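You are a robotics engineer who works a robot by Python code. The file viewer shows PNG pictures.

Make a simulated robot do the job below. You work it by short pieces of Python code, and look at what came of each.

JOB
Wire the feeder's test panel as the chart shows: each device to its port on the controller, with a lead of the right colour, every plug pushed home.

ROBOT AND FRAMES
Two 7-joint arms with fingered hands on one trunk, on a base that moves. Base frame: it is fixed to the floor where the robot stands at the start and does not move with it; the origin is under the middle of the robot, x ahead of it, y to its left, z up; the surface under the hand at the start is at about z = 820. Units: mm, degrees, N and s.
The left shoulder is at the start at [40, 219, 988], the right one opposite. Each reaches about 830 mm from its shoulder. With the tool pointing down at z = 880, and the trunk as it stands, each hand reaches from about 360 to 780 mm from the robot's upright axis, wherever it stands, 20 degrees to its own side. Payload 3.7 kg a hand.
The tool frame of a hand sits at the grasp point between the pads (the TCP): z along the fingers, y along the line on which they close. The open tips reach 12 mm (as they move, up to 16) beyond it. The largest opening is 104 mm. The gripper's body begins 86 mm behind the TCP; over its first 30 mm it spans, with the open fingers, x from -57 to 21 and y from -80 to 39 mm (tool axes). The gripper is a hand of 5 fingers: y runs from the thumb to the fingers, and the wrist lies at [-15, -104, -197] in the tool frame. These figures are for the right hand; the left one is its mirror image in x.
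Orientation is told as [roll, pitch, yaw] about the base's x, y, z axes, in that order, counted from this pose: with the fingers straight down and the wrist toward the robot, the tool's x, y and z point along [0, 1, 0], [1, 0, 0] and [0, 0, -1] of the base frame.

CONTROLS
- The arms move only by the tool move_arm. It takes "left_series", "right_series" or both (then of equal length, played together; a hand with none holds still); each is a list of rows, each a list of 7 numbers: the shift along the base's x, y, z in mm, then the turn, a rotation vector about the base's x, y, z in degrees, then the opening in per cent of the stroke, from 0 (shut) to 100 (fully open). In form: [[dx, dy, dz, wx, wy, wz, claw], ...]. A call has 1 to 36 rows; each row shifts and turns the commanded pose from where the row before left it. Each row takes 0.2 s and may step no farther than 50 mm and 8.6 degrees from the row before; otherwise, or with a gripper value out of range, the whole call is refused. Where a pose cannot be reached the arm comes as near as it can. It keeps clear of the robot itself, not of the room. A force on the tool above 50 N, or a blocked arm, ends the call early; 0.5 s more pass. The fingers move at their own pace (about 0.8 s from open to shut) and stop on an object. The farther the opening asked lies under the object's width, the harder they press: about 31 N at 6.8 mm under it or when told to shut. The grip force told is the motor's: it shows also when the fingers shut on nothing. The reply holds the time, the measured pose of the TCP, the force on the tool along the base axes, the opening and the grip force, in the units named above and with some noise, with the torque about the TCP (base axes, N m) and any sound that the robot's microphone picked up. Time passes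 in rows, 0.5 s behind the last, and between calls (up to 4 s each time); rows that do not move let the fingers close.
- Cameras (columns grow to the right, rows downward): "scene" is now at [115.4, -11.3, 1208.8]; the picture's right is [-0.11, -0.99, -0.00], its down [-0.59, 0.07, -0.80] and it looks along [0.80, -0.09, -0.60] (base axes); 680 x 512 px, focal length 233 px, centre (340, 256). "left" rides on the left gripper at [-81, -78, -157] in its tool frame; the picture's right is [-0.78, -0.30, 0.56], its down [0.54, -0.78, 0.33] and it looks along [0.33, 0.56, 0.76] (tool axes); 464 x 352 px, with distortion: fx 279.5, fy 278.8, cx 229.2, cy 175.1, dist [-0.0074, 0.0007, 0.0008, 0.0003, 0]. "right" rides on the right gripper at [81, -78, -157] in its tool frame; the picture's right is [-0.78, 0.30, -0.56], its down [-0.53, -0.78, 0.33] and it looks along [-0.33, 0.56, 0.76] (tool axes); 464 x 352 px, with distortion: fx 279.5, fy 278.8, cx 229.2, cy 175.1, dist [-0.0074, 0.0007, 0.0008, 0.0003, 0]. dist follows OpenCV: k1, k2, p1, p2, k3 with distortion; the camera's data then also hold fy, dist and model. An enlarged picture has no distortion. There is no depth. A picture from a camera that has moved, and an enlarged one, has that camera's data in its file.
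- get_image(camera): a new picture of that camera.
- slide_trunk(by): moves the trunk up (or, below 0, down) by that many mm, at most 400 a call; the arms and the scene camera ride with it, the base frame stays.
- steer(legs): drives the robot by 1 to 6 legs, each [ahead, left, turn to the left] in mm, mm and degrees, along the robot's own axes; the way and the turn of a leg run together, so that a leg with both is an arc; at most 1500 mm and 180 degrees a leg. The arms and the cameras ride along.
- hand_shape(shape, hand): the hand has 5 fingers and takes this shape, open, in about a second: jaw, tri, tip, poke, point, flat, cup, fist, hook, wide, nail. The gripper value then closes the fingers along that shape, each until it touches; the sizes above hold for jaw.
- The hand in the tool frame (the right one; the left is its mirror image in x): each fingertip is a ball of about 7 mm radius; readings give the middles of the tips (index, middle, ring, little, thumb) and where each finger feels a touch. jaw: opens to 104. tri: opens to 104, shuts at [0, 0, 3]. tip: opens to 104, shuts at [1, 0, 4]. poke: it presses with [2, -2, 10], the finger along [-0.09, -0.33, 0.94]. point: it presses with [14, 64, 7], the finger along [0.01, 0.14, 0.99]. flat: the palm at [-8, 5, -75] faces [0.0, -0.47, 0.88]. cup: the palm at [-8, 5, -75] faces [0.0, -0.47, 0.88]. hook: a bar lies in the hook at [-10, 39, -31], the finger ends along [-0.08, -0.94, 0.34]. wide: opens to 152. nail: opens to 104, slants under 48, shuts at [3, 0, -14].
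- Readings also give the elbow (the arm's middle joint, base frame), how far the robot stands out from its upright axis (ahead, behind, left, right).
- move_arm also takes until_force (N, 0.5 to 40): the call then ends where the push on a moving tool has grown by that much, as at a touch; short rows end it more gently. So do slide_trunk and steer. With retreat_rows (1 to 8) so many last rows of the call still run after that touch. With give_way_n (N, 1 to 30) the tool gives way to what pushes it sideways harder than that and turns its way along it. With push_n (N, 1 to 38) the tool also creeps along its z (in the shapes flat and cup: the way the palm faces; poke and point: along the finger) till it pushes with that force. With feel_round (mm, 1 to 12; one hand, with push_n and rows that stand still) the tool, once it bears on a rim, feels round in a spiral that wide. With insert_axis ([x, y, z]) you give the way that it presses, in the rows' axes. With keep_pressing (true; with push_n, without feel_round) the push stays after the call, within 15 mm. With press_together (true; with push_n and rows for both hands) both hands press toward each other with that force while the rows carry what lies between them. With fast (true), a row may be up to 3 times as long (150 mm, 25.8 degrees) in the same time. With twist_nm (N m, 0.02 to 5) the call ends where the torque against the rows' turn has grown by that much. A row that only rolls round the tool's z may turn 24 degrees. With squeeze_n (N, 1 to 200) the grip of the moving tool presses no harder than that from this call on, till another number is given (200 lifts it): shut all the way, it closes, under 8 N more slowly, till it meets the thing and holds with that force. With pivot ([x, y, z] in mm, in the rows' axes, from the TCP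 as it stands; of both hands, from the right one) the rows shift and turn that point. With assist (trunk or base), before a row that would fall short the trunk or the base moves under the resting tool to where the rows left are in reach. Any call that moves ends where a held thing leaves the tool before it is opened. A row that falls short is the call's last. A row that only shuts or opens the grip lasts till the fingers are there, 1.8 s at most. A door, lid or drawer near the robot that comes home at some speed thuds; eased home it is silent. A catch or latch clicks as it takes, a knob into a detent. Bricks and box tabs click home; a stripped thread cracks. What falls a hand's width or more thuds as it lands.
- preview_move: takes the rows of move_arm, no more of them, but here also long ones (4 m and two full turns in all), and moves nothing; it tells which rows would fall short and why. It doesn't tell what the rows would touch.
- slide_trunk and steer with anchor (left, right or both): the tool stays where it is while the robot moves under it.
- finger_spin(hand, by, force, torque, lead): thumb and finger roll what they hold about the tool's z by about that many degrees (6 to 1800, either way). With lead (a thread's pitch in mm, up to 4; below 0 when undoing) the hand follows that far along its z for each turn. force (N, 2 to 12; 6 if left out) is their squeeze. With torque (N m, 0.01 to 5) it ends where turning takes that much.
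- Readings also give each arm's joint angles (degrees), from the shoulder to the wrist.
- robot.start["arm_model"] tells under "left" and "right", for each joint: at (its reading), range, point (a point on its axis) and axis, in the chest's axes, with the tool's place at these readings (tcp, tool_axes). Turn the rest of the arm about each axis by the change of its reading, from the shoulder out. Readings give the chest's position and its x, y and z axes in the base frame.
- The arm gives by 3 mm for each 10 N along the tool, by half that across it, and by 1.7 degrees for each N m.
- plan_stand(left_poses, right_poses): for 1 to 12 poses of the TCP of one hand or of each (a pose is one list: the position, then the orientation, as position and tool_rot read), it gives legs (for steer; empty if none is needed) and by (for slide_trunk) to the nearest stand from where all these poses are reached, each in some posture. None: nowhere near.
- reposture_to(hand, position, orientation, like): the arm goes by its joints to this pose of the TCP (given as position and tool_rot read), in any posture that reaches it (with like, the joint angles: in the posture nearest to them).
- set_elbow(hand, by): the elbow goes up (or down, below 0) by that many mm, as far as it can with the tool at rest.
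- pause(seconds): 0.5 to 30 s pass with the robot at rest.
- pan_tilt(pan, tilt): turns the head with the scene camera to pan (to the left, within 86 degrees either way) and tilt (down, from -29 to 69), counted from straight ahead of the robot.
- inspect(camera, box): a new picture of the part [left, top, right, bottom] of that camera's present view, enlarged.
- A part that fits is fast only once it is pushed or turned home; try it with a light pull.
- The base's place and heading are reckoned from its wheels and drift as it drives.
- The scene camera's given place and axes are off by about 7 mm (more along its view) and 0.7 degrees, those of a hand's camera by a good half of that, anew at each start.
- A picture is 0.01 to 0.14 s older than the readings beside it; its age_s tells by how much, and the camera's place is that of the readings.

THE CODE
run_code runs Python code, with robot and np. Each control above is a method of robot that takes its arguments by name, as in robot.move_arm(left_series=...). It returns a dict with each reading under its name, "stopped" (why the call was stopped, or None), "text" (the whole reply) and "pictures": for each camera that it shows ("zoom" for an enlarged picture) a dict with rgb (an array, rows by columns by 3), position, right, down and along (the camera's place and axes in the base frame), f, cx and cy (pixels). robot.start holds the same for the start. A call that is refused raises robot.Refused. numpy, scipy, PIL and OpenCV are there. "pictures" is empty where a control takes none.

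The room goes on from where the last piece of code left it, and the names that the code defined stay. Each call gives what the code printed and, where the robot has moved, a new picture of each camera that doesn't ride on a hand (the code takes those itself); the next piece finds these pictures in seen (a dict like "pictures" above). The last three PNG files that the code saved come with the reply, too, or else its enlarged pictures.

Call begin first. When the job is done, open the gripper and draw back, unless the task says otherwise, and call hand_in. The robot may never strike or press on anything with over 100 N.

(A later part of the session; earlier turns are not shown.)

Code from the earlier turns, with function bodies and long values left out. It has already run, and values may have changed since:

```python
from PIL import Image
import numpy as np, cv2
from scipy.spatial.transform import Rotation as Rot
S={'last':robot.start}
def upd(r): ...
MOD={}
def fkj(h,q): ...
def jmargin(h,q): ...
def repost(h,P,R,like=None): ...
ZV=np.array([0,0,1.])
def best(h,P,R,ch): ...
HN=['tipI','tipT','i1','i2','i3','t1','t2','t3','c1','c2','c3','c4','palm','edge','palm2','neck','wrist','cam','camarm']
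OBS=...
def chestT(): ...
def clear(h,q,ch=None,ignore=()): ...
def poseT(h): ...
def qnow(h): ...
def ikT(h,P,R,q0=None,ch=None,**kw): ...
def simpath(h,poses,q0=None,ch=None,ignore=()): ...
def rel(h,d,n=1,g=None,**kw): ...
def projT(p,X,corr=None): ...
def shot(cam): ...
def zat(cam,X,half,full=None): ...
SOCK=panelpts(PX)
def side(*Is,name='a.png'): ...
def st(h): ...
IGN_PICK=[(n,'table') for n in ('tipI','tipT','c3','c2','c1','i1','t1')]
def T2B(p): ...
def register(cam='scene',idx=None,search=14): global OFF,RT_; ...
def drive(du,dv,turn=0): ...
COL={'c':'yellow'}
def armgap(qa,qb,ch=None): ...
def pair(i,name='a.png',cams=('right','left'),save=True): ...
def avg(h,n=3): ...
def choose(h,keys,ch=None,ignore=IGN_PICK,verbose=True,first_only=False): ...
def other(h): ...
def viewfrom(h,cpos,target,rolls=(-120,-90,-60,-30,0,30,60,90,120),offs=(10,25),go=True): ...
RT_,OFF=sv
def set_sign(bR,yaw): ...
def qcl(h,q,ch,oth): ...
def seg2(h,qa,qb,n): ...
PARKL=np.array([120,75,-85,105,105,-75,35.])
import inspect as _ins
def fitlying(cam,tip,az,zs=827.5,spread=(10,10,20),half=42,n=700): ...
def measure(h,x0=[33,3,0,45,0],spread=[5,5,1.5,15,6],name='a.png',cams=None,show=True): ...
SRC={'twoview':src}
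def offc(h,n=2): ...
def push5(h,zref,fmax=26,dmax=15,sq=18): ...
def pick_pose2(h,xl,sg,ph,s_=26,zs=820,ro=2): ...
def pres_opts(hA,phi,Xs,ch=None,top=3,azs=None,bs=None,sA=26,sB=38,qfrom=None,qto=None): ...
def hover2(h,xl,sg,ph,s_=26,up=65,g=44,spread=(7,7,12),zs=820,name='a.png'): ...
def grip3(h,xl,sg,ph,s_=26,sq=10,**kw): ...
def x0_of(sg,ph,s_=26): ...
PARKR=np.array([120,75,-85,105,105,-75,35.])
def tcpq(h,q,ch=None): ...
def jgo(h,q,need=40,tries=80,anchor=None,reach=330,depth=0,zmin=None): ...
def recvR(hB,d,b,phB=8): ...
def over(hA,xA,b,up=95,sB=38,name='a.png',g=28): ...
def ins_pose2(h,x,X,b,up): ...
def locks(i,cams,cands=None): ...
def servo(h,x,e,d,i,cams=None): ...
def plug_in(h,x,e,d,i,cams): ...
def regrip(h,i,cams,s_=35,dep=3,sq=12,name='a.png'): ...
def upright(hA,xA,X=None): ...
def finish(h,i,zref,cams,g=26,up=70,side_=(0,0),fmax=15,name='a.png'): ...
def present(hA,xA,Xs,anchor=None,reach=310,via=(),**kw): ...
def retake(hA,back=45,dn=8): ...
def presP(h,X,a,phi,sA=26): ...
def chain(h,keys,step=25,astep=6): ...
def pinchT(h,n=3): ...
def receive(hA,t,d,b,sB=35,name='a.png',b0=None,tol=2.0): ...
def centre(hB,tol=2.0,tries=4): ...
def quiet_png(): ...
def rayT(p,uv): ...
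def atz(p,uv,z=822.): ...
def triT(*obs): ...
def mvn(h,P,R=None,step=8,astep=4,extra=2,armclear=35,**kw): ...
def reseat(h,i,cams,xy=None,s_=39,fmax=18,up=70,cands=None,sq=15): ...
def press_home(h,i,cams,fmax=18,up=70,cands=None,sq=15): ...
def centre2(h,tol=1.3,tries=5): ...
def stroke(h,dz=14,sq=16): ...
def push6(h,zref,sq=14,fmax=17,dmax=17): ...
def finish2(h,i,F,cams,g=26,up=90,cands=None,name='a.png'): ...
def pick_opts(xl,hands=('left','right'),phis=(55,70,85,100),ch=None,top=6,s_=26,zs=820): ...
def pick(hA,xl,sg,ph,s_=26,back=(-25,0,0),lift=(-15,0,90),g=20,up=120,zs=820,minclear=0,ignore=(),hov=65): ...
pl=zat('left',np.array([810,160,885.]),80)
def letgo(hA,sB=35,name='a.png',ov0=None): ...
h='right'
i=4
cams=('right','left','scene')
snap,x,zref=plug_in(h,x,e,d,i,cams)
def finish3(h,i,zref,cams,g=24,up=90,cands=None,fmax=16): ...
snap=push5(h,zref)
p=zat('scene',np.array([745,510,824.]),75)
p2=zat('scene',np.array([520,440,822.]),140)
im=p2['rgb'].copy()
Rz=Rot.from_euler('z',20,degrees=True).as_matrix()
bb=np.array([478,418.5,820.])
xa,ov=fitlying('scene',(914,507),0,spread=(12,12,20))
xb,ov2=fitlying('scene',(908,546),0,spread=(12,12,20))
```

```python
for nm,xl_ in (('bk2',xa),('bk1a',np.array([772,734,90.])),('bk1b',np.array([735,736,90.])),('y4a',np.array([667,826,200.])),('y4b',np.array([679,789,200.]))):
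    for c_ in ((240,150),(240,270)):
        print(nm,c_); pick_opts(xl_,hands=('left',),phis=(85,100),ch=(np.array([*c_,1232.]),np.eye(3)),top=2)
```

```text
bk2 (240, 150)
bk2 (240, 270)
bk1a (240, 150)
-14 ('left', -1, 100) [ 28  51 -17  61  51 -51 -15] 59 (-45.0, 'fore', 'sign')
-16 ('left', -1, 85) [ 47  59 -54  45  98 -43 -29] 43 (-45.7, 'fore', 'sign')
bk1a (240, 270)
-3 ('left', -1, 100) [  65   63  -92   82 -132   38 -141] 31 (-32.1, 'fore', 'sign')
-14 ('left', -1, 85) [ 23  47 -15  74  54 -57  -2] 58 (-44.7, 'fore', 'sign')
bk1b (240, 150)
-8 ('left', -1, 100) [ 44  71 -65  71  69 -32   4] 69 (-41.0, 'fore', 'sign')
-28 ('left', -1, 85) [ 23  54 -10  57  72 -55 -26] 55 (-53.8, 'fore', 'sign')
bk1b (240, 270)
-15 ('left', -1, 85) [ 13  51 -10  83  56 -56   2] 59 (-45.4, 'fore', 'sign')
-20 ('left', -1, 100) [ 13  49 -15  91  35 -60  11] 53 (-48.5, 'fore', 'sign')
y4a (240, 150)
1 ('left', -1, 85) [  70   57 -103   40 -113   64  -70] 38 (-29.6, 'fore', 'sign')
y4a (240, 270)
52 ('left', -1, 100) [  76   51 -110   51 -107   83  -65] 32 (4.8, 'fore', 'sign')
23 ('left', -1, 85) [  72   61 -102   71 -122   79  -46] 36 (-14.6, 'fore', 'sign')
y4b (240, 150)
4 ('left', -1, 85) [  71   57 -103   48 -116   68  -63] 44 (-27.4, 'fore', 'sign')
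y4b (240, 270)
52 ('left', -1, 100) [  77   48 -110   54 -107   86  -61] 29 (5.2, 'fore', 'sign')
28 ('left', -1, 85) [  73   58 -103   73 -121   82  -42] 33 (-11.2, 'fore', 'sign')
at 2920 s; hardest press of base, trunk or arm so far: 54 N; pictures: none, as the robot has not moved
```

```python
import time
def chz(u,v,yaw=0,z=1232.): return (np.array([u,v,z],float),Rot.from_euler('z',yaw,degrees=True).as_matrix())
def search(xl,stands,combos,s_=27,top=8,zs=820):
    out=[]
    for st_ in stands:
        ch=chz(*st_)
        for h_,sg_,ph_ in combos:
            o=best(h_,*pick_pose2(h_,xl,sg_,ph_,s_,zs=zs),ch)
            if o:
                sc=[(min(clear(h_,k[1],ch,ignore=HN)[0],70)+min(jmargin(h_,k[1]),30)+min(clear(h_,k[1],ch,ignore=IGN_PICK)[0],25),k[1]) for k in o]; s0,q=max(sc,key=lambda t:t[0])
                out.append((s0,st_,h_,sg_,ph_,q))
    out.sort(key=lambda t:-t[0])
    for o in out[:top]: ch=chz(*o[1]); print(round(o[0]),o[1:5],np.round(o[5]).astype(int),round(jmargin(o[2],o[5])),clear(o[2],o[5],ch,ignore=HN),clear(o[2],o[5],ch,ignore=IGN_PICK))
    return out
t0=time.time()
combos=[('left',-1,85),('left',-1,100),('left',-1,115),('left',1,85),('left',1,70),('left',1,55),('right',-1,100),('right',-1,115),('right',-1,130)]
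o1=search(xa,[(275,150,0),(275,260,0),(250,200,-20),(250,270,-20),(250,270,25)],combos,top=14); print(time.time()-t0)
print([k for k in S['last'] if 'stand' in k or 'reach' in k or 'out' in k]); print(S['last']['text'][-900:])
```

```text
122 ((250, 270, 25), 'right', -1, 115) [ 65   9 -78  37 -93  36 113] 32 (87.1, 'fore', 'plug11') (22.1, 't2', 'dev0')
109 ((250, 270, 25), 'right', -1, 130) [ 57  15 -71  54  52 -28 -48] 38 (67.4, 'fore', 'dev1') (11.2, 't2', 'dev0')
95 ((250, 270, -20), 'left', -1, 115) [  79   67 -117   76  -38   19   80] 30 (46.3, 'fore', 'sign') (19.2, 'i2', 'dev0')
92 ((250, 270, -20), 'left', -1, 100) [  74   61 -107   61  -40   41   88] 40 (37.2, 'fore', 'sign') (30.1, 'i2', 'dev0')
82 ((250, 270, -20), 'left', 1, 70) [  75   44 -109   73 -123   86  -12] 29 (27.6, 'upper', 'sign') (25.3, 't2', 'dev0')
73 ((250, 200, -20), 'left', 1, 70) [ 31   2  29  74 -49 -85  95] 25 (24.0, 'fore', 'sign') (24.0, 'fore', 'sign')
73 ((250, 200, -20), 'left', -1, 100) [  70   63 -103   51  -35   50   77] 44 (21.3, 'fore', 'sign') (21.3, 'fore', 'sign')
68 ((275, 260, 0), 'left', -1, 115) [  79   39 -115   62  -38   26   79] 32 (18.9, 'fore', 'sign') (18.9, 'fore', 'sign')
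65 ((250, 200, -20), 'left', 1, 85) [ 43   4  35  59 -56 -91  87] 24 (37.9, 'fore', 'sign') (3.1, 'cam', 'wall')
64 ((250, 270, -20), 'left', 1, 55) [  74   44 -114   81 -136   86    7] 28 (21.7, 'fore', 'sign') (13.8, 't2', 'dev0')
63 ((250, 200, -20), 'left', -1, 115) [  66   72 -100   69  -36   29   69] 47 (16.7, 'fore', 'sign') (16.7, 'fore', 'sign')
57 ((250, 270, -20), 'left', 1, 85) [  76   39 -107   58 -111   88  -32] 27 (27.4, 'upper', 'sign') (3.1, 'cam', 'wall')
49 ((275, 150, 0), 'left', 1, 70) [ 40   0   5  57 -40 -83 103] 23 (13.1, 'fore', 'sign') (13.1, 'fore', 'sign')
48 ((250, 200, -20), 'left', 1, 55) [  86   48 -134   83   50  -74 -169] 3 (30.7, 'fore', 'sign') (13.8, 't2', 'dev0')
10.38741135597229
['stands out']
.1, -20.4, 3.2]]
left_joint angles: [116.3, 74.9, -79.7, 105.2, 104.2, -76.8, 35.5]
left_elbow: [427.1, 529.5, 1281.0]
right_position: [658.3, -312.7, 1271.1]
right_tool_rot: [21.5, -3.7, 0.5]
right_wrist_force: [-0.5, 0.1, -0.1]
right_torque: [-0.02, 0.0, 0.04]
right_grip_width: 28.1
right_gripper_force: 0.1
right_shape: tip
right_fingertips: [[0.5, 20.5, 3.9], [-9.0, -3.6, -47.2], [-24.4, -7.1, -54.9], [-36.1, -8.6, -61.9], [-0.2, -19.5, 3.2]]
right_joint angles: [113.8, 74.6, -76.8, 105.4, 103.6, -77.3, 36.1]
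right_elbow: [321.4, -507.7, 1278.4]
trunk travel left (down, up): [-471.0, 1.0]
robot x, y, heading: [245.4, 26.3, -6.3]
stands out: [491.0, 288.0, 586.0, 587.0]
chest position: [245.9, 22.9, 1233.0]
chest axes: [[0.9944, -0.1054, -0.0016], [0.1054, 0.9944, 0.0], [0.0016, -0.0001, 1.0]]
head pan, tilt: [35.0, 45.1]
hardest press of base, trunk or arm so far: 54 N
stops so far: 1
at 2920 s; hardest press of base, trunk or arm so far: 54 N; pictures: none, as the robot has not moved
```

```python
cl_=[('left',-1,70),('left',-1,85),('left',-1,100),('left',-1,115),('left',-1,130),('left',1,100),('left',1,85),('left',1,70),('left',1,55)]
print('y4'); o2=search(np.array([679,789,200.]),[(250,280,0),(250,280,-20),(250,280,-40),(200,280,-30)],cl_,top=8)
print('bk1'); o3=search(np.array([735,736,90.]),[(250,280,-20),(250,280,-40)],cl_,top=5)
cr_=[('right',-1,115),('right',-1,130),('right',1,70),('right',1,55),('right',1,45)]
o4=search(np.array([772,734,90.]),[(245,280,35),(245,280,55)],cr_,top=5)
```

```text
y4
125 ((250, 280, -40), 'left', -1, 85) [   9  108  -88   95 -106   40  -18] 39 (70.2, 'fore', 'sign') (47.6, 'i2', 'table')
125 ((250, 280, -40), 'left', -1, 100) [ 10 104 -83  82 -84  51 -50] 43 (100.8, 'fore', 'sign') (45.7, 'i2', 'table')
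125 ((250, 280, -40), 'left', -1, 115) [  5  96 -74  66 -74  68 -72] 47 (94.7, 'upper', 'sign') (40.5, 'i2', 'table')
108 ((250, 280, -40), 'left', 1, 85) [ -14   87 -102   39   52   84   34] 31 (53.5, 'upper', 'sign') (47.6, 'i2', 'table')
98 ((250, 280, -40), 'left', 1, 100) [  20   95 -134   59 -120  -72 -169] 3 (72.5, 'fore', 'sign') (37.8, 'cam', 'signleg')
95 ((200, 280, -30), 'left', -1, 100) [  51   88  -93   68 -102   78  -56] 37 (39.6, 'fore', 'sign') (39.6, 'fore', 'sign')
94 ((250, 280, -40), 'left', -1, 130) [ 18  83 -78  42 -78  88 -91] 27 (41.8, 'upper', 'sign') (32.6, 'i2', 'table')
92 ((250, 280, -20), 'left', 1, 100) [ -53  104  -29   63 -149  -55 -153] 13 (53.3, 'fore', 'sign') (37.7, 'cam', 'signleg')
bk1
125 ((250, 280, -40), 'left', 1, 100) [ 11  94 -72  60 -44  80 -17] 35 (86.9, 'upper', 'sign') (45.7, 'i2', 'table')
125 ((250, 280, -40), 'left', 1, 85) [ 13  95 -69  70 -61  77   5] 38 (91.8, 'upper', 'sign') (47.6, 'i2', 'table')
125 ((250, 280, -40), 'left', 1, 70) [ 17  92 -67  75 -77  82  26] 33 (81.4, 'upper', 'sign') (46.3, 'i2', 'table')
108 ((250, 280, -40), 'left', 1, 55) [ 26  86 -73  76 -90  90  42] 25 (58.5, 'upper', 'sign') (33.1, 'c4', 'table')
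99 ((250, 280, -40), 'left', -1, 70) [  10  103 -110   85  -98  -49 -121] 37 (44.4, 'fore', 'sign') (44.4, 'fore', 'sign')
59 ((245, 280, 55), 'right', 1, 55) [ 40  23 -49  73   2 -60 112] 46 (14.3, 'fore', 'signleg') (14.3, 'fore', 'signleg')
46 ((245, 280, 55), 'right', 1, 70) [ 55  22 -69  64  20 -70 110] 45 (7.9, 'fore', 'sign') (7.9, 'fore', 'sign')
8 ((245, 280, 35), 'right', 1, 45) [ 49   0 -62  47  -1 -39 118] 23 (-7.5, 'fore', 'signleg') (-7.5, 'fore', 'signleg')
3 ((245, 280, 35), 'right', 1, 55) [ 57  -3 -74  42  14 -45 114] 20 (-8.6, 'fore', 'sign') (-8.6, 'fore', 'sign')
0 ((245, 280, 55), 'right', 1, 45) [ 28  17 -32  75  -9 -50 109] 40 (-14.8, 'fore', 'signleg') (-14.8, 'fore', 'signleg')
at 2920 s; hardest press of base, trunk or arm so far: 54 N; pictures: none, as the robot has not moved
```

```python
viewfrom('right',(420,-430,1130),(290,50,780),go=False)
viewfrom('right',(420,-430,1130),(290,50,780))
full=shot('right'); im=cv2.resize(full['rgb'],None,fx=2,fy=2)
c,C=chestT()
for X in [(c[0]+du,c[1]+dv,820) for du in (-100,0,100) for dv in (-100,0,100)]:
    u=projT(full,np.array([X]))[0]*2; cv2.circle(im,(int(u[0]),int(u[1])),3,(255,0,0),-1)
Image.fromarray(im).save('a.png')
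```

```text
view 108 [  79.  118. -112.  107.  133.  -76.   -8.]
view 108 [  79.  118. -112.  107.  133.  -76.   -8.]
right T [ 360.5 -345.9  965.6] F [ 0.5  0.3 -0.9] w 28.1 gf 0.2 q [  78  118 -112  107  134  -75   -9] clr (115.1, 'c3', 'table') []
at 2923 s; hardest press of base, trunk or arm so far: 54 N; pictures: scene, a.png
```

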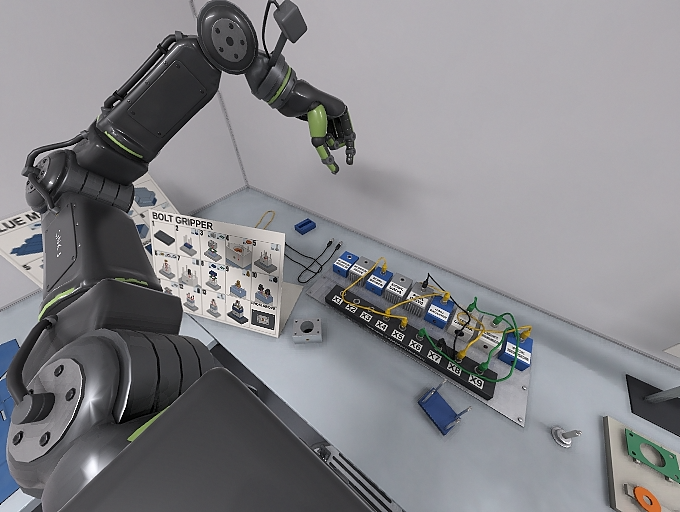

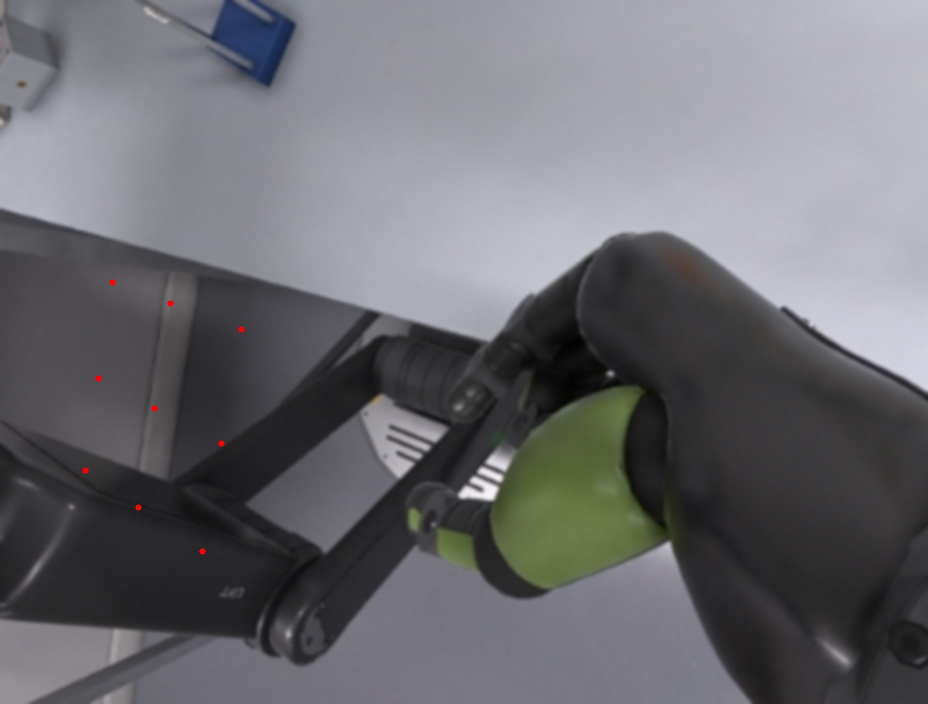

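```python
jgo('right',PARKR)
sts=[(280,230,-40),(280,230,-30),(280,220,-50)]
cl_=[('left',-1,85),('left',-1,100),('left',-1,115),('left',1,100),('left',1,85),('left',1,70)]
print('y4'); o2=search(np.array([679,789,200.]),sts,cl_,top=5)
print('bk1'); o3=search(np.array([735,736,90.]),sts,cl_,top=5)
print('bk2'); o1=search(xa,sts,cl_,top=6)
```

```text
right T [ 681.9 -242.1 1270.7] F [-0.1 -0.2  0.3] w 28.1 gf 0.1 q [116  75 -79 105 104 -77  36] clr (135.4, 'i2', 'chart') []
y4
125 ((280, 230, -40), 'left', -1, 85) [   6  107  -95   91 -104   28  -20] 40 (73.5, 'fore', 'sign') (47.6, 'i2', 'table')
125 ((280, 230, -40), 'left', -1, 100) [  8 104 -92  79 -76  42 -58] 43 (104.9, 'fore', 'sign') (45.7, 'i2', 'table')
125 ((280, 230, -40), 'left', -1, 115) [ 13  96 -92  62 113 -61 100] 51 (93.4, 'upper', 'sign') (40.5, 'i2', 'table')
125 ((280, 230, -30), 'left', -1, 100) [ 33  99 -89  79 -97  63 -54] 48 (74.0, 'fore', 'sign') (45.7, 'i2', 'table')
125 ((280, 220, -50), 'left', -1, 85) [  -3  102 -113   85  -91    6  -20] 34 (82.6, 'fore', 'sign') (47.6, 'i2', 'table')
bk1
125 ((280, 230, -40), 'left', 1, 100) [  9  95 -82  56 -35  77 -28] 38 (88.6, 'upper', 'sign') (45.7, 'i2', 'table')
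125 ((280, 230, -40), 'left', 1, 85) [ 10  98 -78  69 -53  71  -5] 44 (100.4, 'upper', 'sign') (47.6, 'i2', 'table')
125 ((280, 230, -40), 'left', 1, 70) [ 12  97 -74  76 -71  73  19] 42 (95.8, 'upper', 'sign') (46.3, 'i2', 'table')
125 ((280, 220, -50), 'left', 1, 100) [  -6   92 -103   50    0   74  -50] 41 (78.3, 'upper', 'sign') (45.7, 'i2', 'table')
125 ((280, 220, -50), 'left', 1, 85) [   5   99 -100   65  -24   61  -24] 47 (103.2, 'upper', 'sign') (47.6, 'i2', 'table')
bk2
125 ((280, 230, -40), 'left', -1, 100) [ 21  96 -74  78  -6  34  59] 51 (94.4, 'upper', 'sign') (30.1, 'i2', 'dev0')
125 ((280, 220, -50), 'left', -1, 100) [  29  103 -102   77   25   40   34] 44 (97.6, 'fore', 'wall') (30.1, 'i2', 'dev0')
125 ((280, 220, -50), 'left', 1, 70) [  11   97  -64  102 -124   70    5] 40 (87.5, 'fore', 'dev1') (25.3, 't2', 'dev0')
119 ((280, 230, -40), 'left', -1, 115) [ 44 100 -99  89  20  18  22] 47 (91.6, 'fore', 'sign') (19.2, 'i2', 'dev0')
119 ((280, 220, -50), 'left', -1, 115) [ -4 105 -85  88  72  42 -14] 42 (117.9, 'fore', 'sign') (19.2, 'i2', 'dev0')
110 ((280, 230, -40), 'left', 1, 70) [  45   82  -83   98 -130   85   -4] 30 (55.2, 'upper', 'sign') (25.3, 't2', 'dev0')
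at 2925 s; hardest press of base, trunk or arm so far: 54 N; pictures: scene
```

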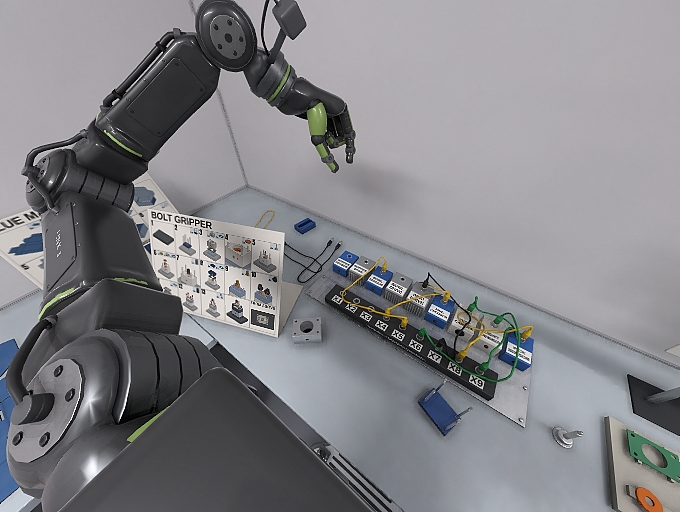

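```python
def goto_stand(u,v,yaw):
    c,C=chestT(); y0=np.degrees(np.arctan2(C[1,0],C[0,0]))
    if abs(yaw-y0)>3:
        if c[0]>250: drive(245-c[0],0); c,C=chestT()
        if yaw<y0 and np.hypot(min(u,245)-c[0],v-c[1])>8: drive(min(u,245)-c[0],v-c[1])
        drive(0,0,yaw-y0)
    c,C=chestT()
    if np.hypot(u-c[0],v-c[1])>8: drive(u-c[0],v-c[1])
    c,C=chestT(); y0=np.degrees(np.arctan2(C[1,0],C[0,0]))
    pan=np.degrees(np.arctan2(280-c[1],760-c[0]))-y0; upd(robot.pan_tilt(pan=float(np.clip(pan if abs(pan)>12 else 0,-80,80)),tilt=47))
    register(); print(chestT()[0],np.degrees(np.arctan2(chestT()[1][1,0],chestT()[1][0,0])))
goto_stand(275,225,-40)
Image.fromarray(zat('scene',np.array([780,600,830.]),330)['rgb']).save('a.png')
```

```text
clear [(174.9, 'fore', 'sign'), (135.4, 'i2', 'chart')]
None [] chest [ 243.9  230.  1231.9]
clear [(116.5, 'upper', 'sign'), (221.4, 'edge', 'chart')]
None [] chest [ 244.8  228.2 1233.8]
clear [(115.5, 'upper', 'sign'), (391.5, 'i2', 'chart')]
None [] chest [ 273.8  225.  1232.5]
register n 6 shift [ 0.1 -4.7] rot -0.27 res 0.10
[ 275.3  222.4 1233.1] -40.61904661119691
at 2939 s; hardest press of base, trunk or arm so far: 54 N; pictures: scene, a.png
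```

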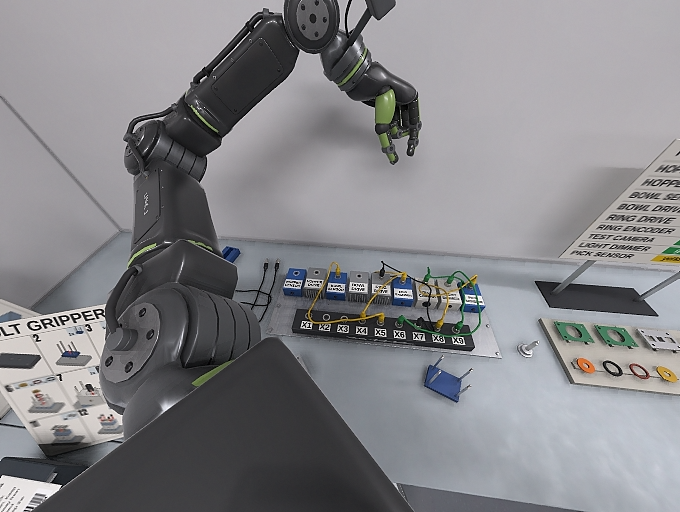

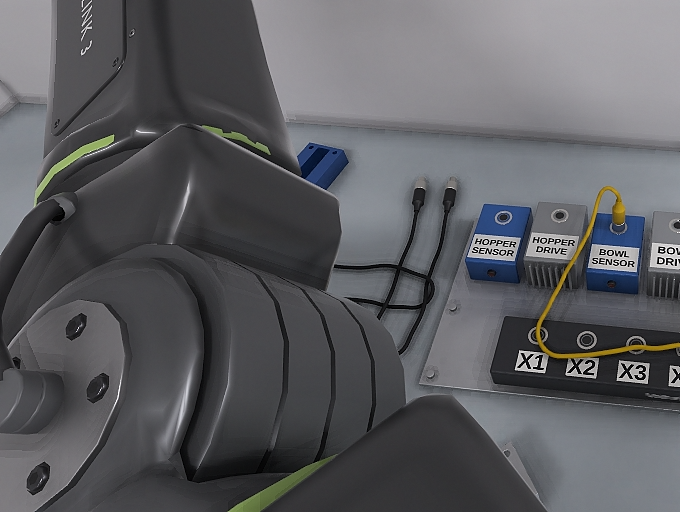

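```python
xl,ov=fitlying('scene',xa[:2],xa[2],spread=(6,6,8))
hA='left'; sg,ph=-1,95
P,R=pick_pose2(hA,xl,sg,ph,26)
keys=[(P+ZV*140,R),(P,R),(P+[25,-20,35],R),(np.array([925,380,870.]),R),(np.array([925,230,880.]),R)]
q=choose(hA,keys); print(clear(hA,q))
jgo(hA,q,need=55)
pl=zat('left',np.array([755,515,824.]),75); side(pl['rgb'],zat('left',np.array([800,600,824.]),250)['rgb'],name='a.png')
```

```text
lying [916.6 506.3   9.4] 0.77
choose 69 [ 46 108 -75  81 -33  54  89] -> [ 62  73 -83  82 -74  39 135] jm,j6,cl,dj (37, 38, 44, 12)
choose 69 [ 61 107 -84  81 -41  57  94] -> [ 75  73 -99  82 -69  35 133] jm,j6,cl,dj (38, 35, 44, 12)
(60.4, 'edge', 'wall')
Traceback (most recent call last):
  File "code419", line 6, in <module>
    jgo(hA,q,need=55)
    ~~~^^^^^^^^^^^^^^
  File "code249", line 32, in jgo
    else: raise RuntimeError('no clear way (need %.0f) %s'%(need,w))
          ^^^^^^^^^^^^^^^^^^^^^^^^^^^^^^^^^^^^^^^^^^^^^^^^^^^^^^^^^^
RuntimeError: no clear way (need 55) [-13.6  99.1]
at 2939 s; hardest press of base, trunk or arm so far: 54 N; pictures: 5095_zoom.png
```

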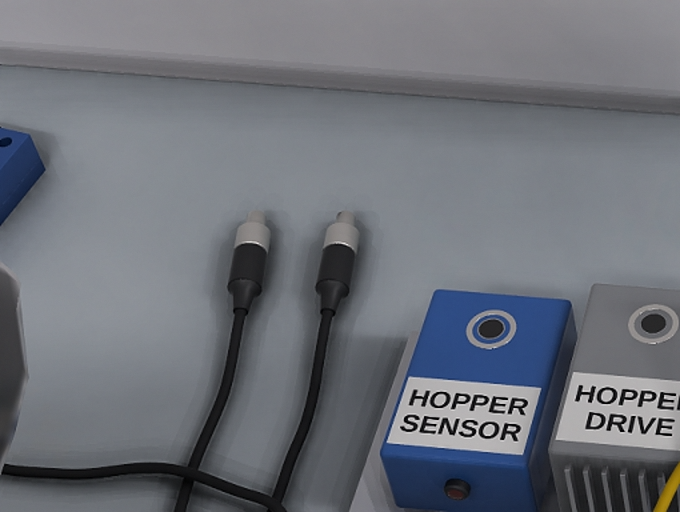

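```python
s=SRC['choose'] if 'choose' in SRC else _ins.getsource(choose)
s=s.replace("(8 if q0[5]<0 else 0)","(W6[0] if q0[5]<0 else 0)"); W6=[40]; SRC['choose']=s; exec(s)
q=choose(hA,keys); print(clear(hA,q),MOD['left']['rng'].T)
jgo(hA,q,need=55,tries=150)
pl=zat('left',np.array([755,515,824.]),75); side(pl['rgb'],zat('left',np.array([800,600,824.]),250)['rgb'],name='a.png')
```

```text
choose 89 [ -36  131  -56   81 -129  -62 -144] -> [ -63  141   -9   82 -122  -30 -133] jm,j6,cl,dj (3, 30, 44, 14)
choose 88 [ -59  140  -63   81 -104  -80 -154] -> [ -64  145  -12   82 -115  -33 -137] jm,j6,cl,dj (1, 33, 44, 17)
(60.5, 'edge', 'wall') [[ -66.  -23. -147.    2. -164. -115. -172.]
 [ 170.  147.  147.  144.  164.  115.  172.]]
Traceback (most recent call last):
  File "code420", line 4, in <module>
    jgo(hA,q,need=55,tries=150)
    ~~~^^^^^^^^^^^^^^^^^^^^^^^^
  File "code249", line 32, in jgo
    else: raise RuntimeError('no clear way (need %.0f) %s'%(need,w))
          ^^^^^^^^^^^^^^^^^^^^^^^^^^^^^^^^^^^^^^^^^^^^^^^^^^^^^^^^^^
RuntimeError: no clear way (need 55) [ 1.6 75.5]
at 2939 s; hardest press of base, trunk or arm so far: 54 N; pictures: none, as the robot has not moved
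```

```python
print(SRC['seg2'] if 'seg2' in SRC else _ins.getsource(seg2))
SRC['rrt']='''def rrt(h,qg,need=55,soft=-10,seed=0,tmax=40,extra=None):
    rng=np.random.default_rng(seed); q0=qnow(h); qg=np.array(qg,float); lo,hi=MOD[h]['rng'].T; ch=chestT(); oth=qnow(other(h)); W=np.array([1,1,.8,.8,.4,.5,.3])
    a0=qcl(h,q0,ch,oth); a1=qcl(h,qg,ch,oth); need=min(need,a0[0]-3,a1[0]-3); soft=min(soft,a0[1]-3,a1[1]-3)
    def ok(q):
        c=qcl(h,q,ch,oth)
        if c[0]<need or c[1]<soft: return False
        P=tcpq(h,q,ch)[0]; l=ch[1].T@(P-ch[0])
        if l[0]<230 and abs(l[1])<330: return False
        return extra is None or extra(q,P)
    def free(a,b):
        n=int(np.abs((b-a)*W).max()/3)+2
        return all(ok(a+(b-a)*t) for t in np.linspace(0,1,n)[1:])
    if free(q0,qg): return [qg]
    T=[[(q0,None)],[(qg,None)]]; t0=time.time(); path=None; k=0; mlo=np.maximum(np.minimum(q0,qg)-45,lo+10); mhi=np.minimum(np.maximum(q0,qg)+45,hi-10)
    def ext(tr,q):
        j=int(np.argmin([np.linalg.norm((n[0]-q)*W) for n in tr])); d=q-tr[j][0]; L=np.linalg.norm(d*W); qn=tr[j][0]+d*min(1,22/max(L,1e-6))
        if free(tr[j][0],qn): tr.append((qn,j)); return qn,L<=22
        return None,False
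    while time.time()-t0<tmax:
        k+=1; A,B=T[k%2],T[1-k%2]; qn,_=ext(A,rng.uniform(mlo,mhi))
        if qn is None: continue
        while True:
            qq,done=ext(B,qn)
            if qq is None or done: break
        if done:
            def back(tr):
                j=len(tr)-1; o=[]
                while j is not None: o.append(tr[j][0]); j=tr[j][1]
                return o
            path=back(T[0])[::-1]+back(T[1])[1:]; break
    if path is None: raise RuntimeError('rrt: no way')
    out=[]; j=0
    while j<len(path)-1:
        for m in range(len(path)-1,j,-1):
            if m==j+1 or free(path[j],path[m]): break
        out.append(path[m]); j=m
    return out
def jrun(h,qg,need=55,extra=None,seed=0,tries=3):
    for t_ in range(tries):
        path=rrt(h,qg,need=need,extra=extra,seed=seed+t_); print('  path',[np.round(q).astype(int).tolist() for q in path]); good=True
        for q in path:
            q0=qnow(h); ch=chestT(); Ps=np.array([tcpq(h,q0+(q-q0)*t,ch)[0] for t in np.linspace(0,1,9)])
            dev=np.linalg.norm(Ps-np.linspace(Ps[0],Ps[-1],9),axis=1).max(); sink=min(Ps[0,2],Ps[-1,2])-Ps[:,2].min(); n=1 if dev<130 and sink<35 else 2
            for k in range(1,n+1):
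                qq=q0+(q-q0)*k/n; P,R,_,_=fkj(h,qq); ch=chestT()
                try: r=repost(h,T2B(ch[0]+ch[1]@P),RT_@ch[1]@R,qq)
                except robot.Refused as ex: print('  refused',str(ex)[:120]); good=False; break
                if r.get('stopped'): st(h); raise RuntimeError('reposture stopped: %s'%r.get('stopped'))
                dv=np.abs(qnow(h)-qq).max()
                if dv>12: print('  differs',round(dv),np.round(qnow(h)),clear(h,qnow(h))); good=False; break
            if not good: break
        if good or (q is path[-1] and k==n and np.linalg.norm(poseT(h)[0]-tcpq(h,qg,chestT())[0])<25): break
    st(h)
'''
exec(SRC['rrt']); W6[0]=0
q=choose(hA,keys); t0=time.time(); path=rrt(hA,q,need=55); print(time.time()-t0,[np.round(k).astype(int).tolist() for k in path]); print([tcpq(hA,k,chestT())[0] for k in path])
```

```text
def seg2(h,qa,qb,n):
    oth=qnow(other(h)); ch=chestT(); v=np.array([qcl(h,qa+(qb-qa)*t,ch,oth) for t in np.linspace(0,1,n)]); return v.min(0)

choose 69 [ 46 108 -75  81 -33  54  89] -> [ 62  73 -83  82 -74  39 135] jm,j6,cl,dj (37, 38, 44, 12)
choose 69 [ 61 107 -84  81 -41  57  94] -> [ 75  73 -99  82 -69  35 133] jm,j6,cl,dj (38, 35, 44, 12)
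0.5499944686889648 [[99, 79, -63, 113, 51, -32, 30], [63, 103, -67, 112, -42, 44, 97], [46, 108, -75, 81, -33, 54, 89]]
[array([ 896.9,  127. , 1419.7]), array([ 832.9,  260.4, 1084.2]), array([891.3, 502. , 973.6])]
at 2939 s; hardest press of base, trunk or arm so far: 54 N; pictures: none, as the robot has not moved
```

```python
jrun(hA,q,need=55)
pl=zat('left',np.array([755,515,824.]),75); side(pl['rgb'],zat('left',np.array([800,600,824.]),250)['rgb'],name='a.png')
```

```text
path [[99, 79, -63, 113, 51, -32, 30], [63, 103, -67, 112, -42, 44, 97], [46, 108, -75, 81, -33, 54, 89]]
left T [891.  502.6 971.4] F [0.8 0.1 0.2] w 26.0 gf 0.1 q [ 44 108 -74  81 -31  53  87] clr (61.0, 'edge', 'wall') []
at 2946 s; hardest press of base, trunk or arm so far: 54 N; pictures: scene, a.png
```

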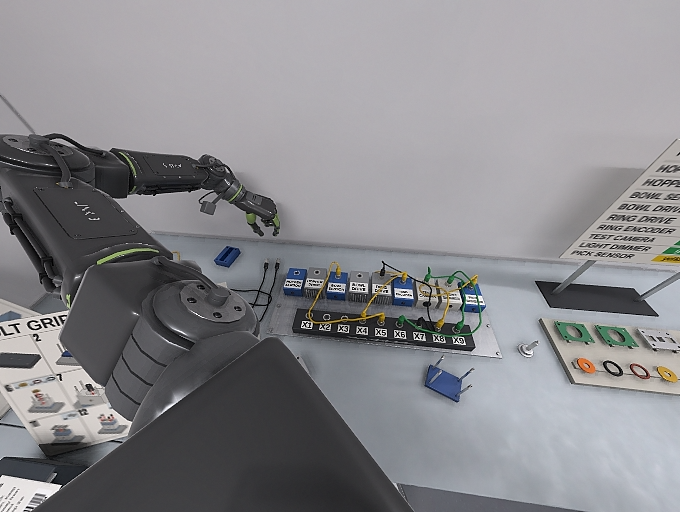

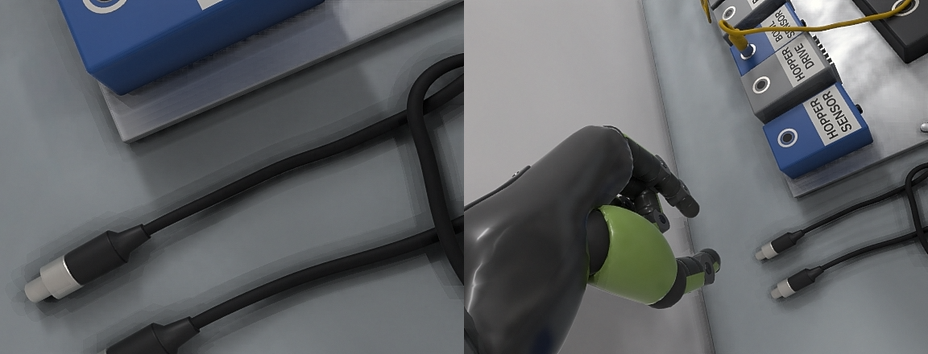

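```python
xl,ov=hover2(hA,xl,sg,ph,name=None)
w=grip3(hA,xl,sg,ph,s_=27,sq=12,g=20); st(hA)
if w>4:
    P0,R0_=poseT(hA)
    mvn(hA,(925,480,858),R0_,step=10,extra=0); mvn(hA,(930,400,865),R0_,step=12,extra=1); print(avg(hA,1),offc(hA,2)); st(hA)
    side(ov,zat('scene',np.array([820,480,830.]),200)['rgb'],name='a.png')
```

```text
lying [917.4 505.4   9.3] 0.75
down err [-1.   0.1 -0.5] [[-2.8, 18.9, 13.0], None, None, None, None] True F [0.1 0.8 2.2]
  shut w 8.9 9.5 F [-0.2 -1.   5.6] z 833.8 [[-0.6, 10.0, 7.0], None, None, None, [-0.9, -6.6, 2.8]]
  lifted w 9.5 gf 12.4 tips [[-1.4, 13.0, 4.2], [-0.1, -10.3, 3.4]] touch [[0.3, 8.2, 3.9], [-0.1, -5.8, 2.8]]
left T [889.6 501.3 839.8] F [ 0.9 -0.6  0.1] w 9.5 gf 12.4 q [ 41  94 -90  70 -15  44  68] clr (8.6, 'tipI', 'table') []
w 9.2 gf 12.1 tips [[-1.4, 13.0, 4.2], [0.8, -10.2, 3.1]] touch [[0.3, 8.9, 3.7], [0.2, -5.9, 3.0]] [0.8 0.  0.9]
left T [931.4 401.  866.3] F [-0.3  0.7  0.1] w 9.5 gf 12.0 q [ 47  88 -78  74 -42  42  96] clr (21.4, 'edge', 'wall') []
at 2966 s; hardest press of base, trunk or arm so far: 54 N; pictures: scene, a.png
```

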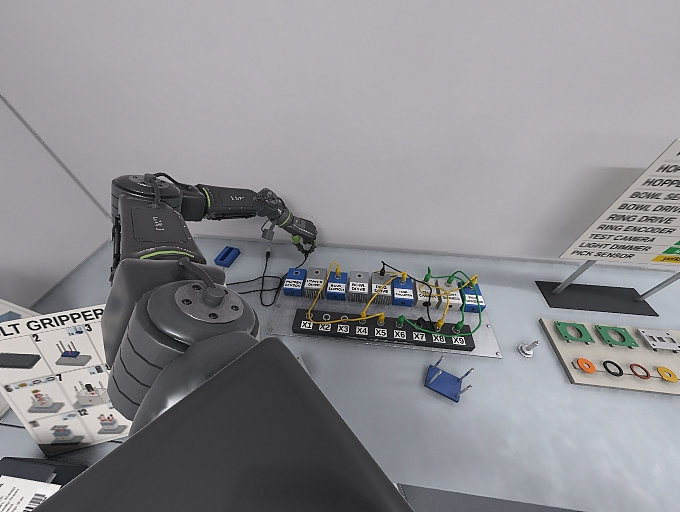

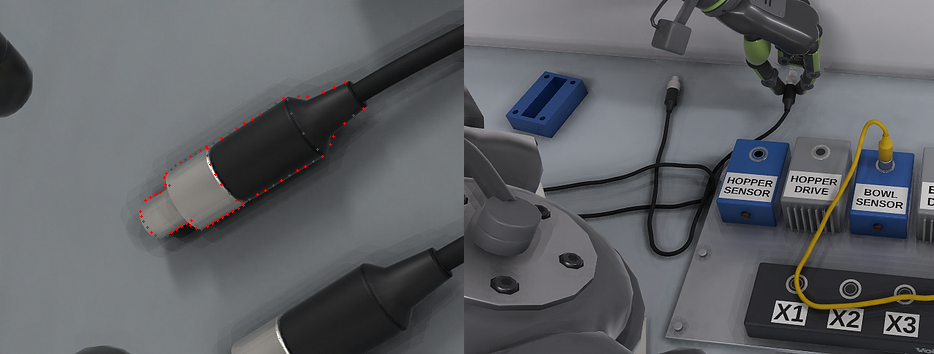

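```python
ims=[]
for X_ in ((930,320,875),(930,240,885)):
    mvn(hA,X_,R0_,step=12,extra=1); st(hA); ims.append(zat('scene',np.array([820,480,830.]),200)['rgb'])
print(avg(hA,1),offc(hA,2)); side(*ims,name='a.png')
```

```text
left T [930.1 319.7 874.3] F [-0.1  0.1  0.3] w 9.5 gf 12.0 q [ 52  82 -77  80 -59  40 116] clr (22.6, 'edge', 'wall') []
left T [928.9 239.6 885.2] F [-0.6  0.1  0.6] w 9.5 gf 12.0 q [ 59  74 -77  82 -74  41 133] clr (22.6, 'edge', 'wall') []
w 9.5 gf 11.9 tips [[-1.4, 13.0, 4.2], [-1.8, -11.9, 2.5]] touch [[-0.2, 8.5, 3.9], [-0.4, -5.4, 2.5]] [ 1.4  0.  -0.4]
at 2974 s; hardest press of base, trunk or arm so far: 54 N; pictures: scene, a.png
```

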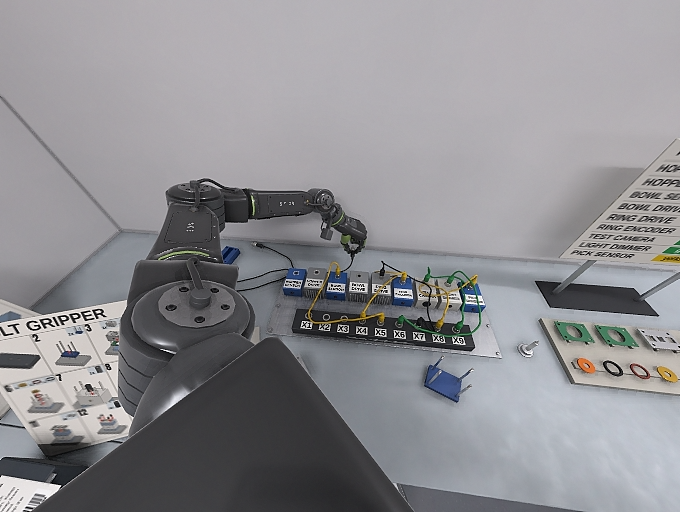

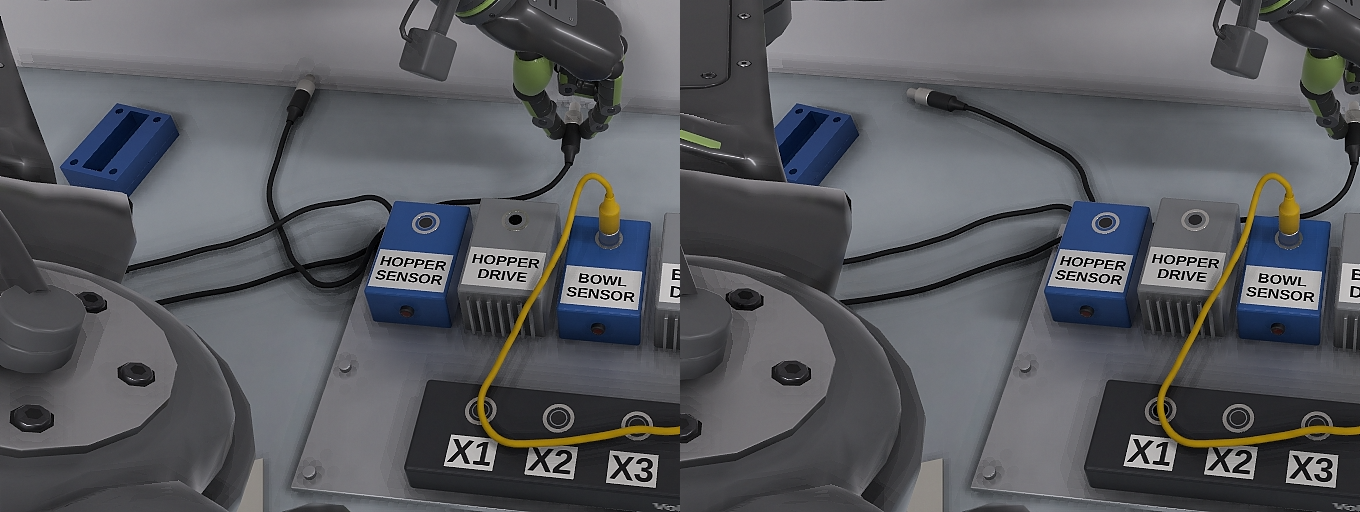

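```python
ims=[]
for X_ in ((925,240,980),(920,240,1070)):
    mvn(hA,X_,R0_,step=12,extra=2); st(hA); ims.append(zat('scene',np.array([850,470,870.]),220)['rgb'])
print(avg(hA,1),offc(hA,2)); side(*ims,name='a.png')
```

```text
left T [925.2 240.3 980. ] F [-0.1 -0.9 -0.1] w 9.5 gf 11.9 q [ 67  79 -72  89 -77  53 141] clr (26.4, 'edge', 'wall') []
left T [ 920.4  240.4 1069.2] F [ 0.  -0.4 -0.3] w 9.5 gf 12.4 q [ 76  80 -66  91 -79  68 147] clr (31.8, 'edge', 'wall') []
w 9.5 gf 12.1 tips [[-1.4, 13.0, 4.2], [-0.7, -12.7, 2.8]] touch [[0.1, 8.3, 4.8], [-1.7, -5.6, 2.9]] [1.1 0.  0.8]
at 2980 s; hardest press of base, trunk or arm so far: 54 N; pictures: scene, a.png
```

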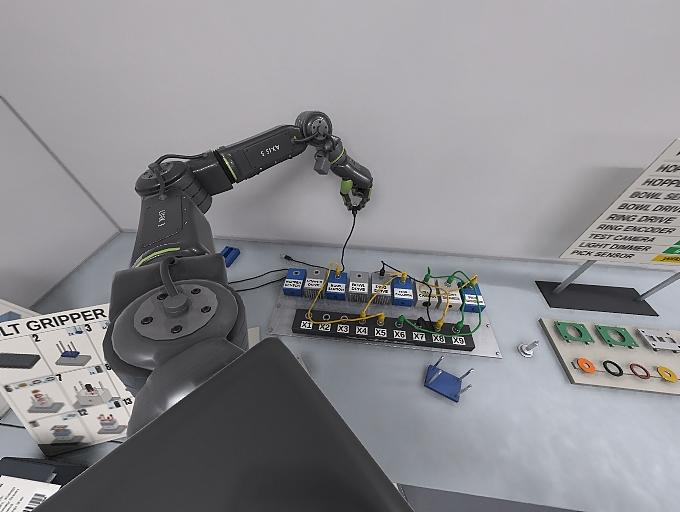

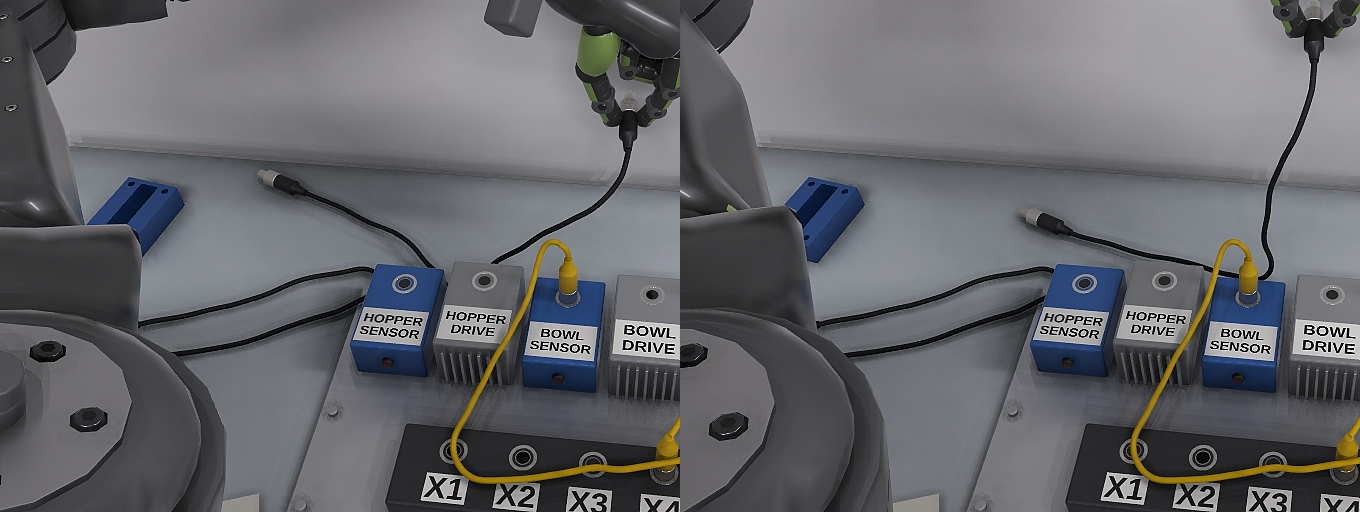

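```python
xA,ov=measure(hA,x0=x0_of(sg,ph,27),spread=[4,3,1.5,25,8],cams=[hA,'scene'])
P0,R0_=poseT(hA)
for a_ in (-60,-75,-90,-110):
    K=presP('left',(880,120,1050),a_,-92); s_=simpath('left',chain('left',[K],step=20,astep=5)); print(a_,s_)
for yaw_ in (-40,-20,-10):
    print('yaw',yaw_); ch=chz(278,225,yaw_)
    pres_opts('left',-92,[(860,130,1045),(780,130,1045)],ch=ch,top=2,sA=27,sB=35,azs=[-45,-60,-75,-90,-105],bs=[30,50,70,90,110])
    for i_ in (12,1,10,0,9,2):
        R=recvR('right',-ZV,45); P=SOCK[i_]+ZV*49-R@[0,0,3.4]; o=best('right',P,R,ch); print('   ins',i_,(np.round(o[0][1]).astype(int),round(o[0][0])) if o else None)
```

```text
inhand [ 28.1  -7.4   2.  -96.6   2.8] 1.32 w 9.5 gf 12.2
-60 {'err': np.float64(98.5), 'jm': 1, 'dj': 56, 'clear': (29.6, 'edge', 'wall'), 'q': array([ 131.,   94., -146.,  133.,   -1.,  -47.,  171.])}
-75 {'err': np.float64(0.1), 'jm': 14, 'dj': 31, 'clear': (26.9, 'edge', 'wall'), 'q': array([ 56.,  78., -91., 120., 135.,  55.,  33.])}
-90 {'err': np.float64(0.1), 'jm': 16, 'dj': 16, 'clear': (22.9, 'edge', 'wall'), 'q': array([ 33.,  80., -63., 112., 112.,  33.,  54.])}
-110 {'err': np.float64(0.0), 'jm': 17, 'dj': 8, 'clear': (15.8, 'edge', 'wall'), 'q': array([ 29.,  77., -52.,  95.,  39.,  27., 125.])}
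yaw -40
236 [ 780.  130. 1045.] a -75 [ -15   -7   18  136 -147   33 -119] b 70 [ 88 -17 -74  51  99 -70 -48] off 55 (18, 'c1', 'tipI')
235 [ 780.  130. 1045.] a -60 [-18  -8   4 138 -22 -28 104] b 70 [ 88 -17 -74  51  99 -70 -48] off 40 (19, 'c1', 'tipI')
   ins 12 None
   ins 1 None
   ins 10 None
   ins 0 None
   ins 9 None
   ins 2 (array([ 61, -15, -89,  83,  46, -61,  12]), 8)
yaw -20
281 [ 780.  130. 1045.] a -60 [ -5  -2 -18 125 -28 -32 111] b 110 [ 86   1 -69  52 109 -90 -81] off 80 (20, 'c1', 'tipI')
279 [ 780.  130. 1045.] a -60 [ -5  -2 -18 125 -28 -32 111] b 90 [ 83   8 -68  67 100 -79 -56] off 60 (18, 'c1', 'tipI')
   ins 12 (array([ 72,  -4, -83,  64,  60, -53,   3]), 19)
   ins 1 (array([ 61,  -4, -86,  93,  36, -68,  30]), 19)
   ins 10 None
   ins 0 (array([ 61, -13, -87,  85,  35, -68,  32]), 10)
   ins 9 None
   ins 2 (array([ 61,   5, -85,  99,  39, -66,  28]), 28)
yaw -10
291 [ 780.  130. 1045.] a -60 [  4   1 -30 118 -31 -34 121] b 110 [ 83  18 -67  68 109 -87 -72] off 80 (20, 'c1', 'tipI')
285 [ 780.  130. 1045.] a -60 [  4   1 -30 118 -31 -34 121] b 90 [ 80  23 -65  80  99 -78 -48] off 60 (18, 'c1', 'tipI')
   ins 12 (array([ 70,  10, -80,  77,  55, -56,  12]), 33)
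   ins 1 (array([ 61,   6, -85, 101,  34, -71,  37]), 29)
   ins 10 (array([ 71, -13, -82,  57,  51, -56,  16]), 10)
   ins 0 (array([ 61,  -3, -86,  93,  32, -72,  39]), 20)
   ins 9 None
   ins 2 (array([ 56,  14, -79, 107,  33, -72,  30]), 37)
at 2980 s; hardest press of base, trunk or arm so far: 54 N; pictures: a.png
```

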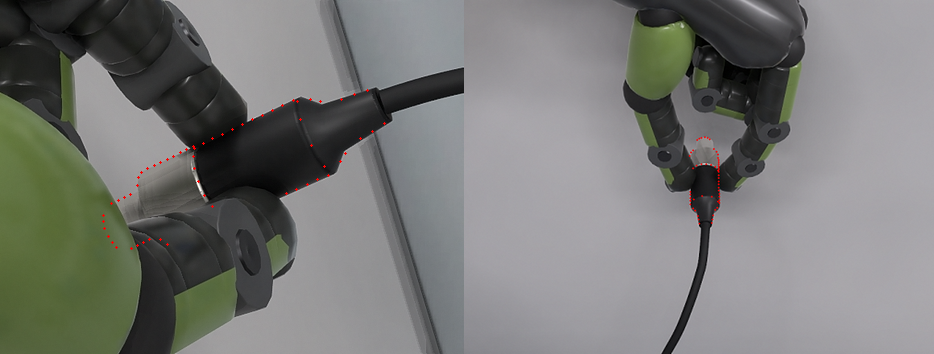

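```python
K=presP('left',(870,130,1075),-90,-95); poses=chain('left',[(P0+[-25,-20,20],R0_),K],step=15,astep=4); s_=simpath('left',poses); print(s_)
def simturn(h,P,R,q,u,v,yaw,n=10):
    c,C=chestT(); y0=np.degrees(np.arctan2(C[1,0],C[0,0])); out=[]
    for t in np.linspace(0,1,n+1)[1:]:
        ch=chz(c[0]+(u-c[0])*t,c[1]+(v-c[1])*t,y0+(yaw-y0)*t,c[2]); q,e=ikT(h,P,R,q,ch); out.append((round(e,1),round(jmargin(h,q)),clear(h,q,ch,ignore=HN)[0],clear(other(h),qnow(other(h)),ch)[0],armgap(*((q,qnow('right')) if h=='left' else (qnow('left'),q)),ch)[0]))
    print(out,np.round(q)); return q
q_=simturn('left',*K,s_['q'],275,222,-8)
```

```text
{'err': np.float64(0.0), 'jm': 10, 'dj': 14, 'clear': (39.5, 'edge', 'wall'), 'q': array([ 50.,  85., -82., 115., 111.,  37.,  58.])}
[(np.float64(0.0), 30, 49.9, 363.7, 314), (np.float64(0.0), 33, 39.5, 334.7, 314), (np.float64(0.0), 35, 28.2, 307.1, 314), (np.float64(0.0), 37, 18.0, 281.5, 314), (np.float64(0.0), 40, 9.2, 258.5, 314), (np.float64(0.0), 43, 1.8, 239.0, 314), (np.float64(0.0), 46, -8.9, 223.8, 314), (np.float64(0.0), 49, -19.6, 213.9, 314), (np.float64(0.1), 52, -30.9, 203.5, 314), (np.float64(0.1), 56, -43.2, 195.7, 314)] [ 61.  36. -78.  88. 101.  12.  60.]
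at 2980 s; hardest press of base, trunk or arm so far: 54 N; pictures: none, as the robot has not moved
```

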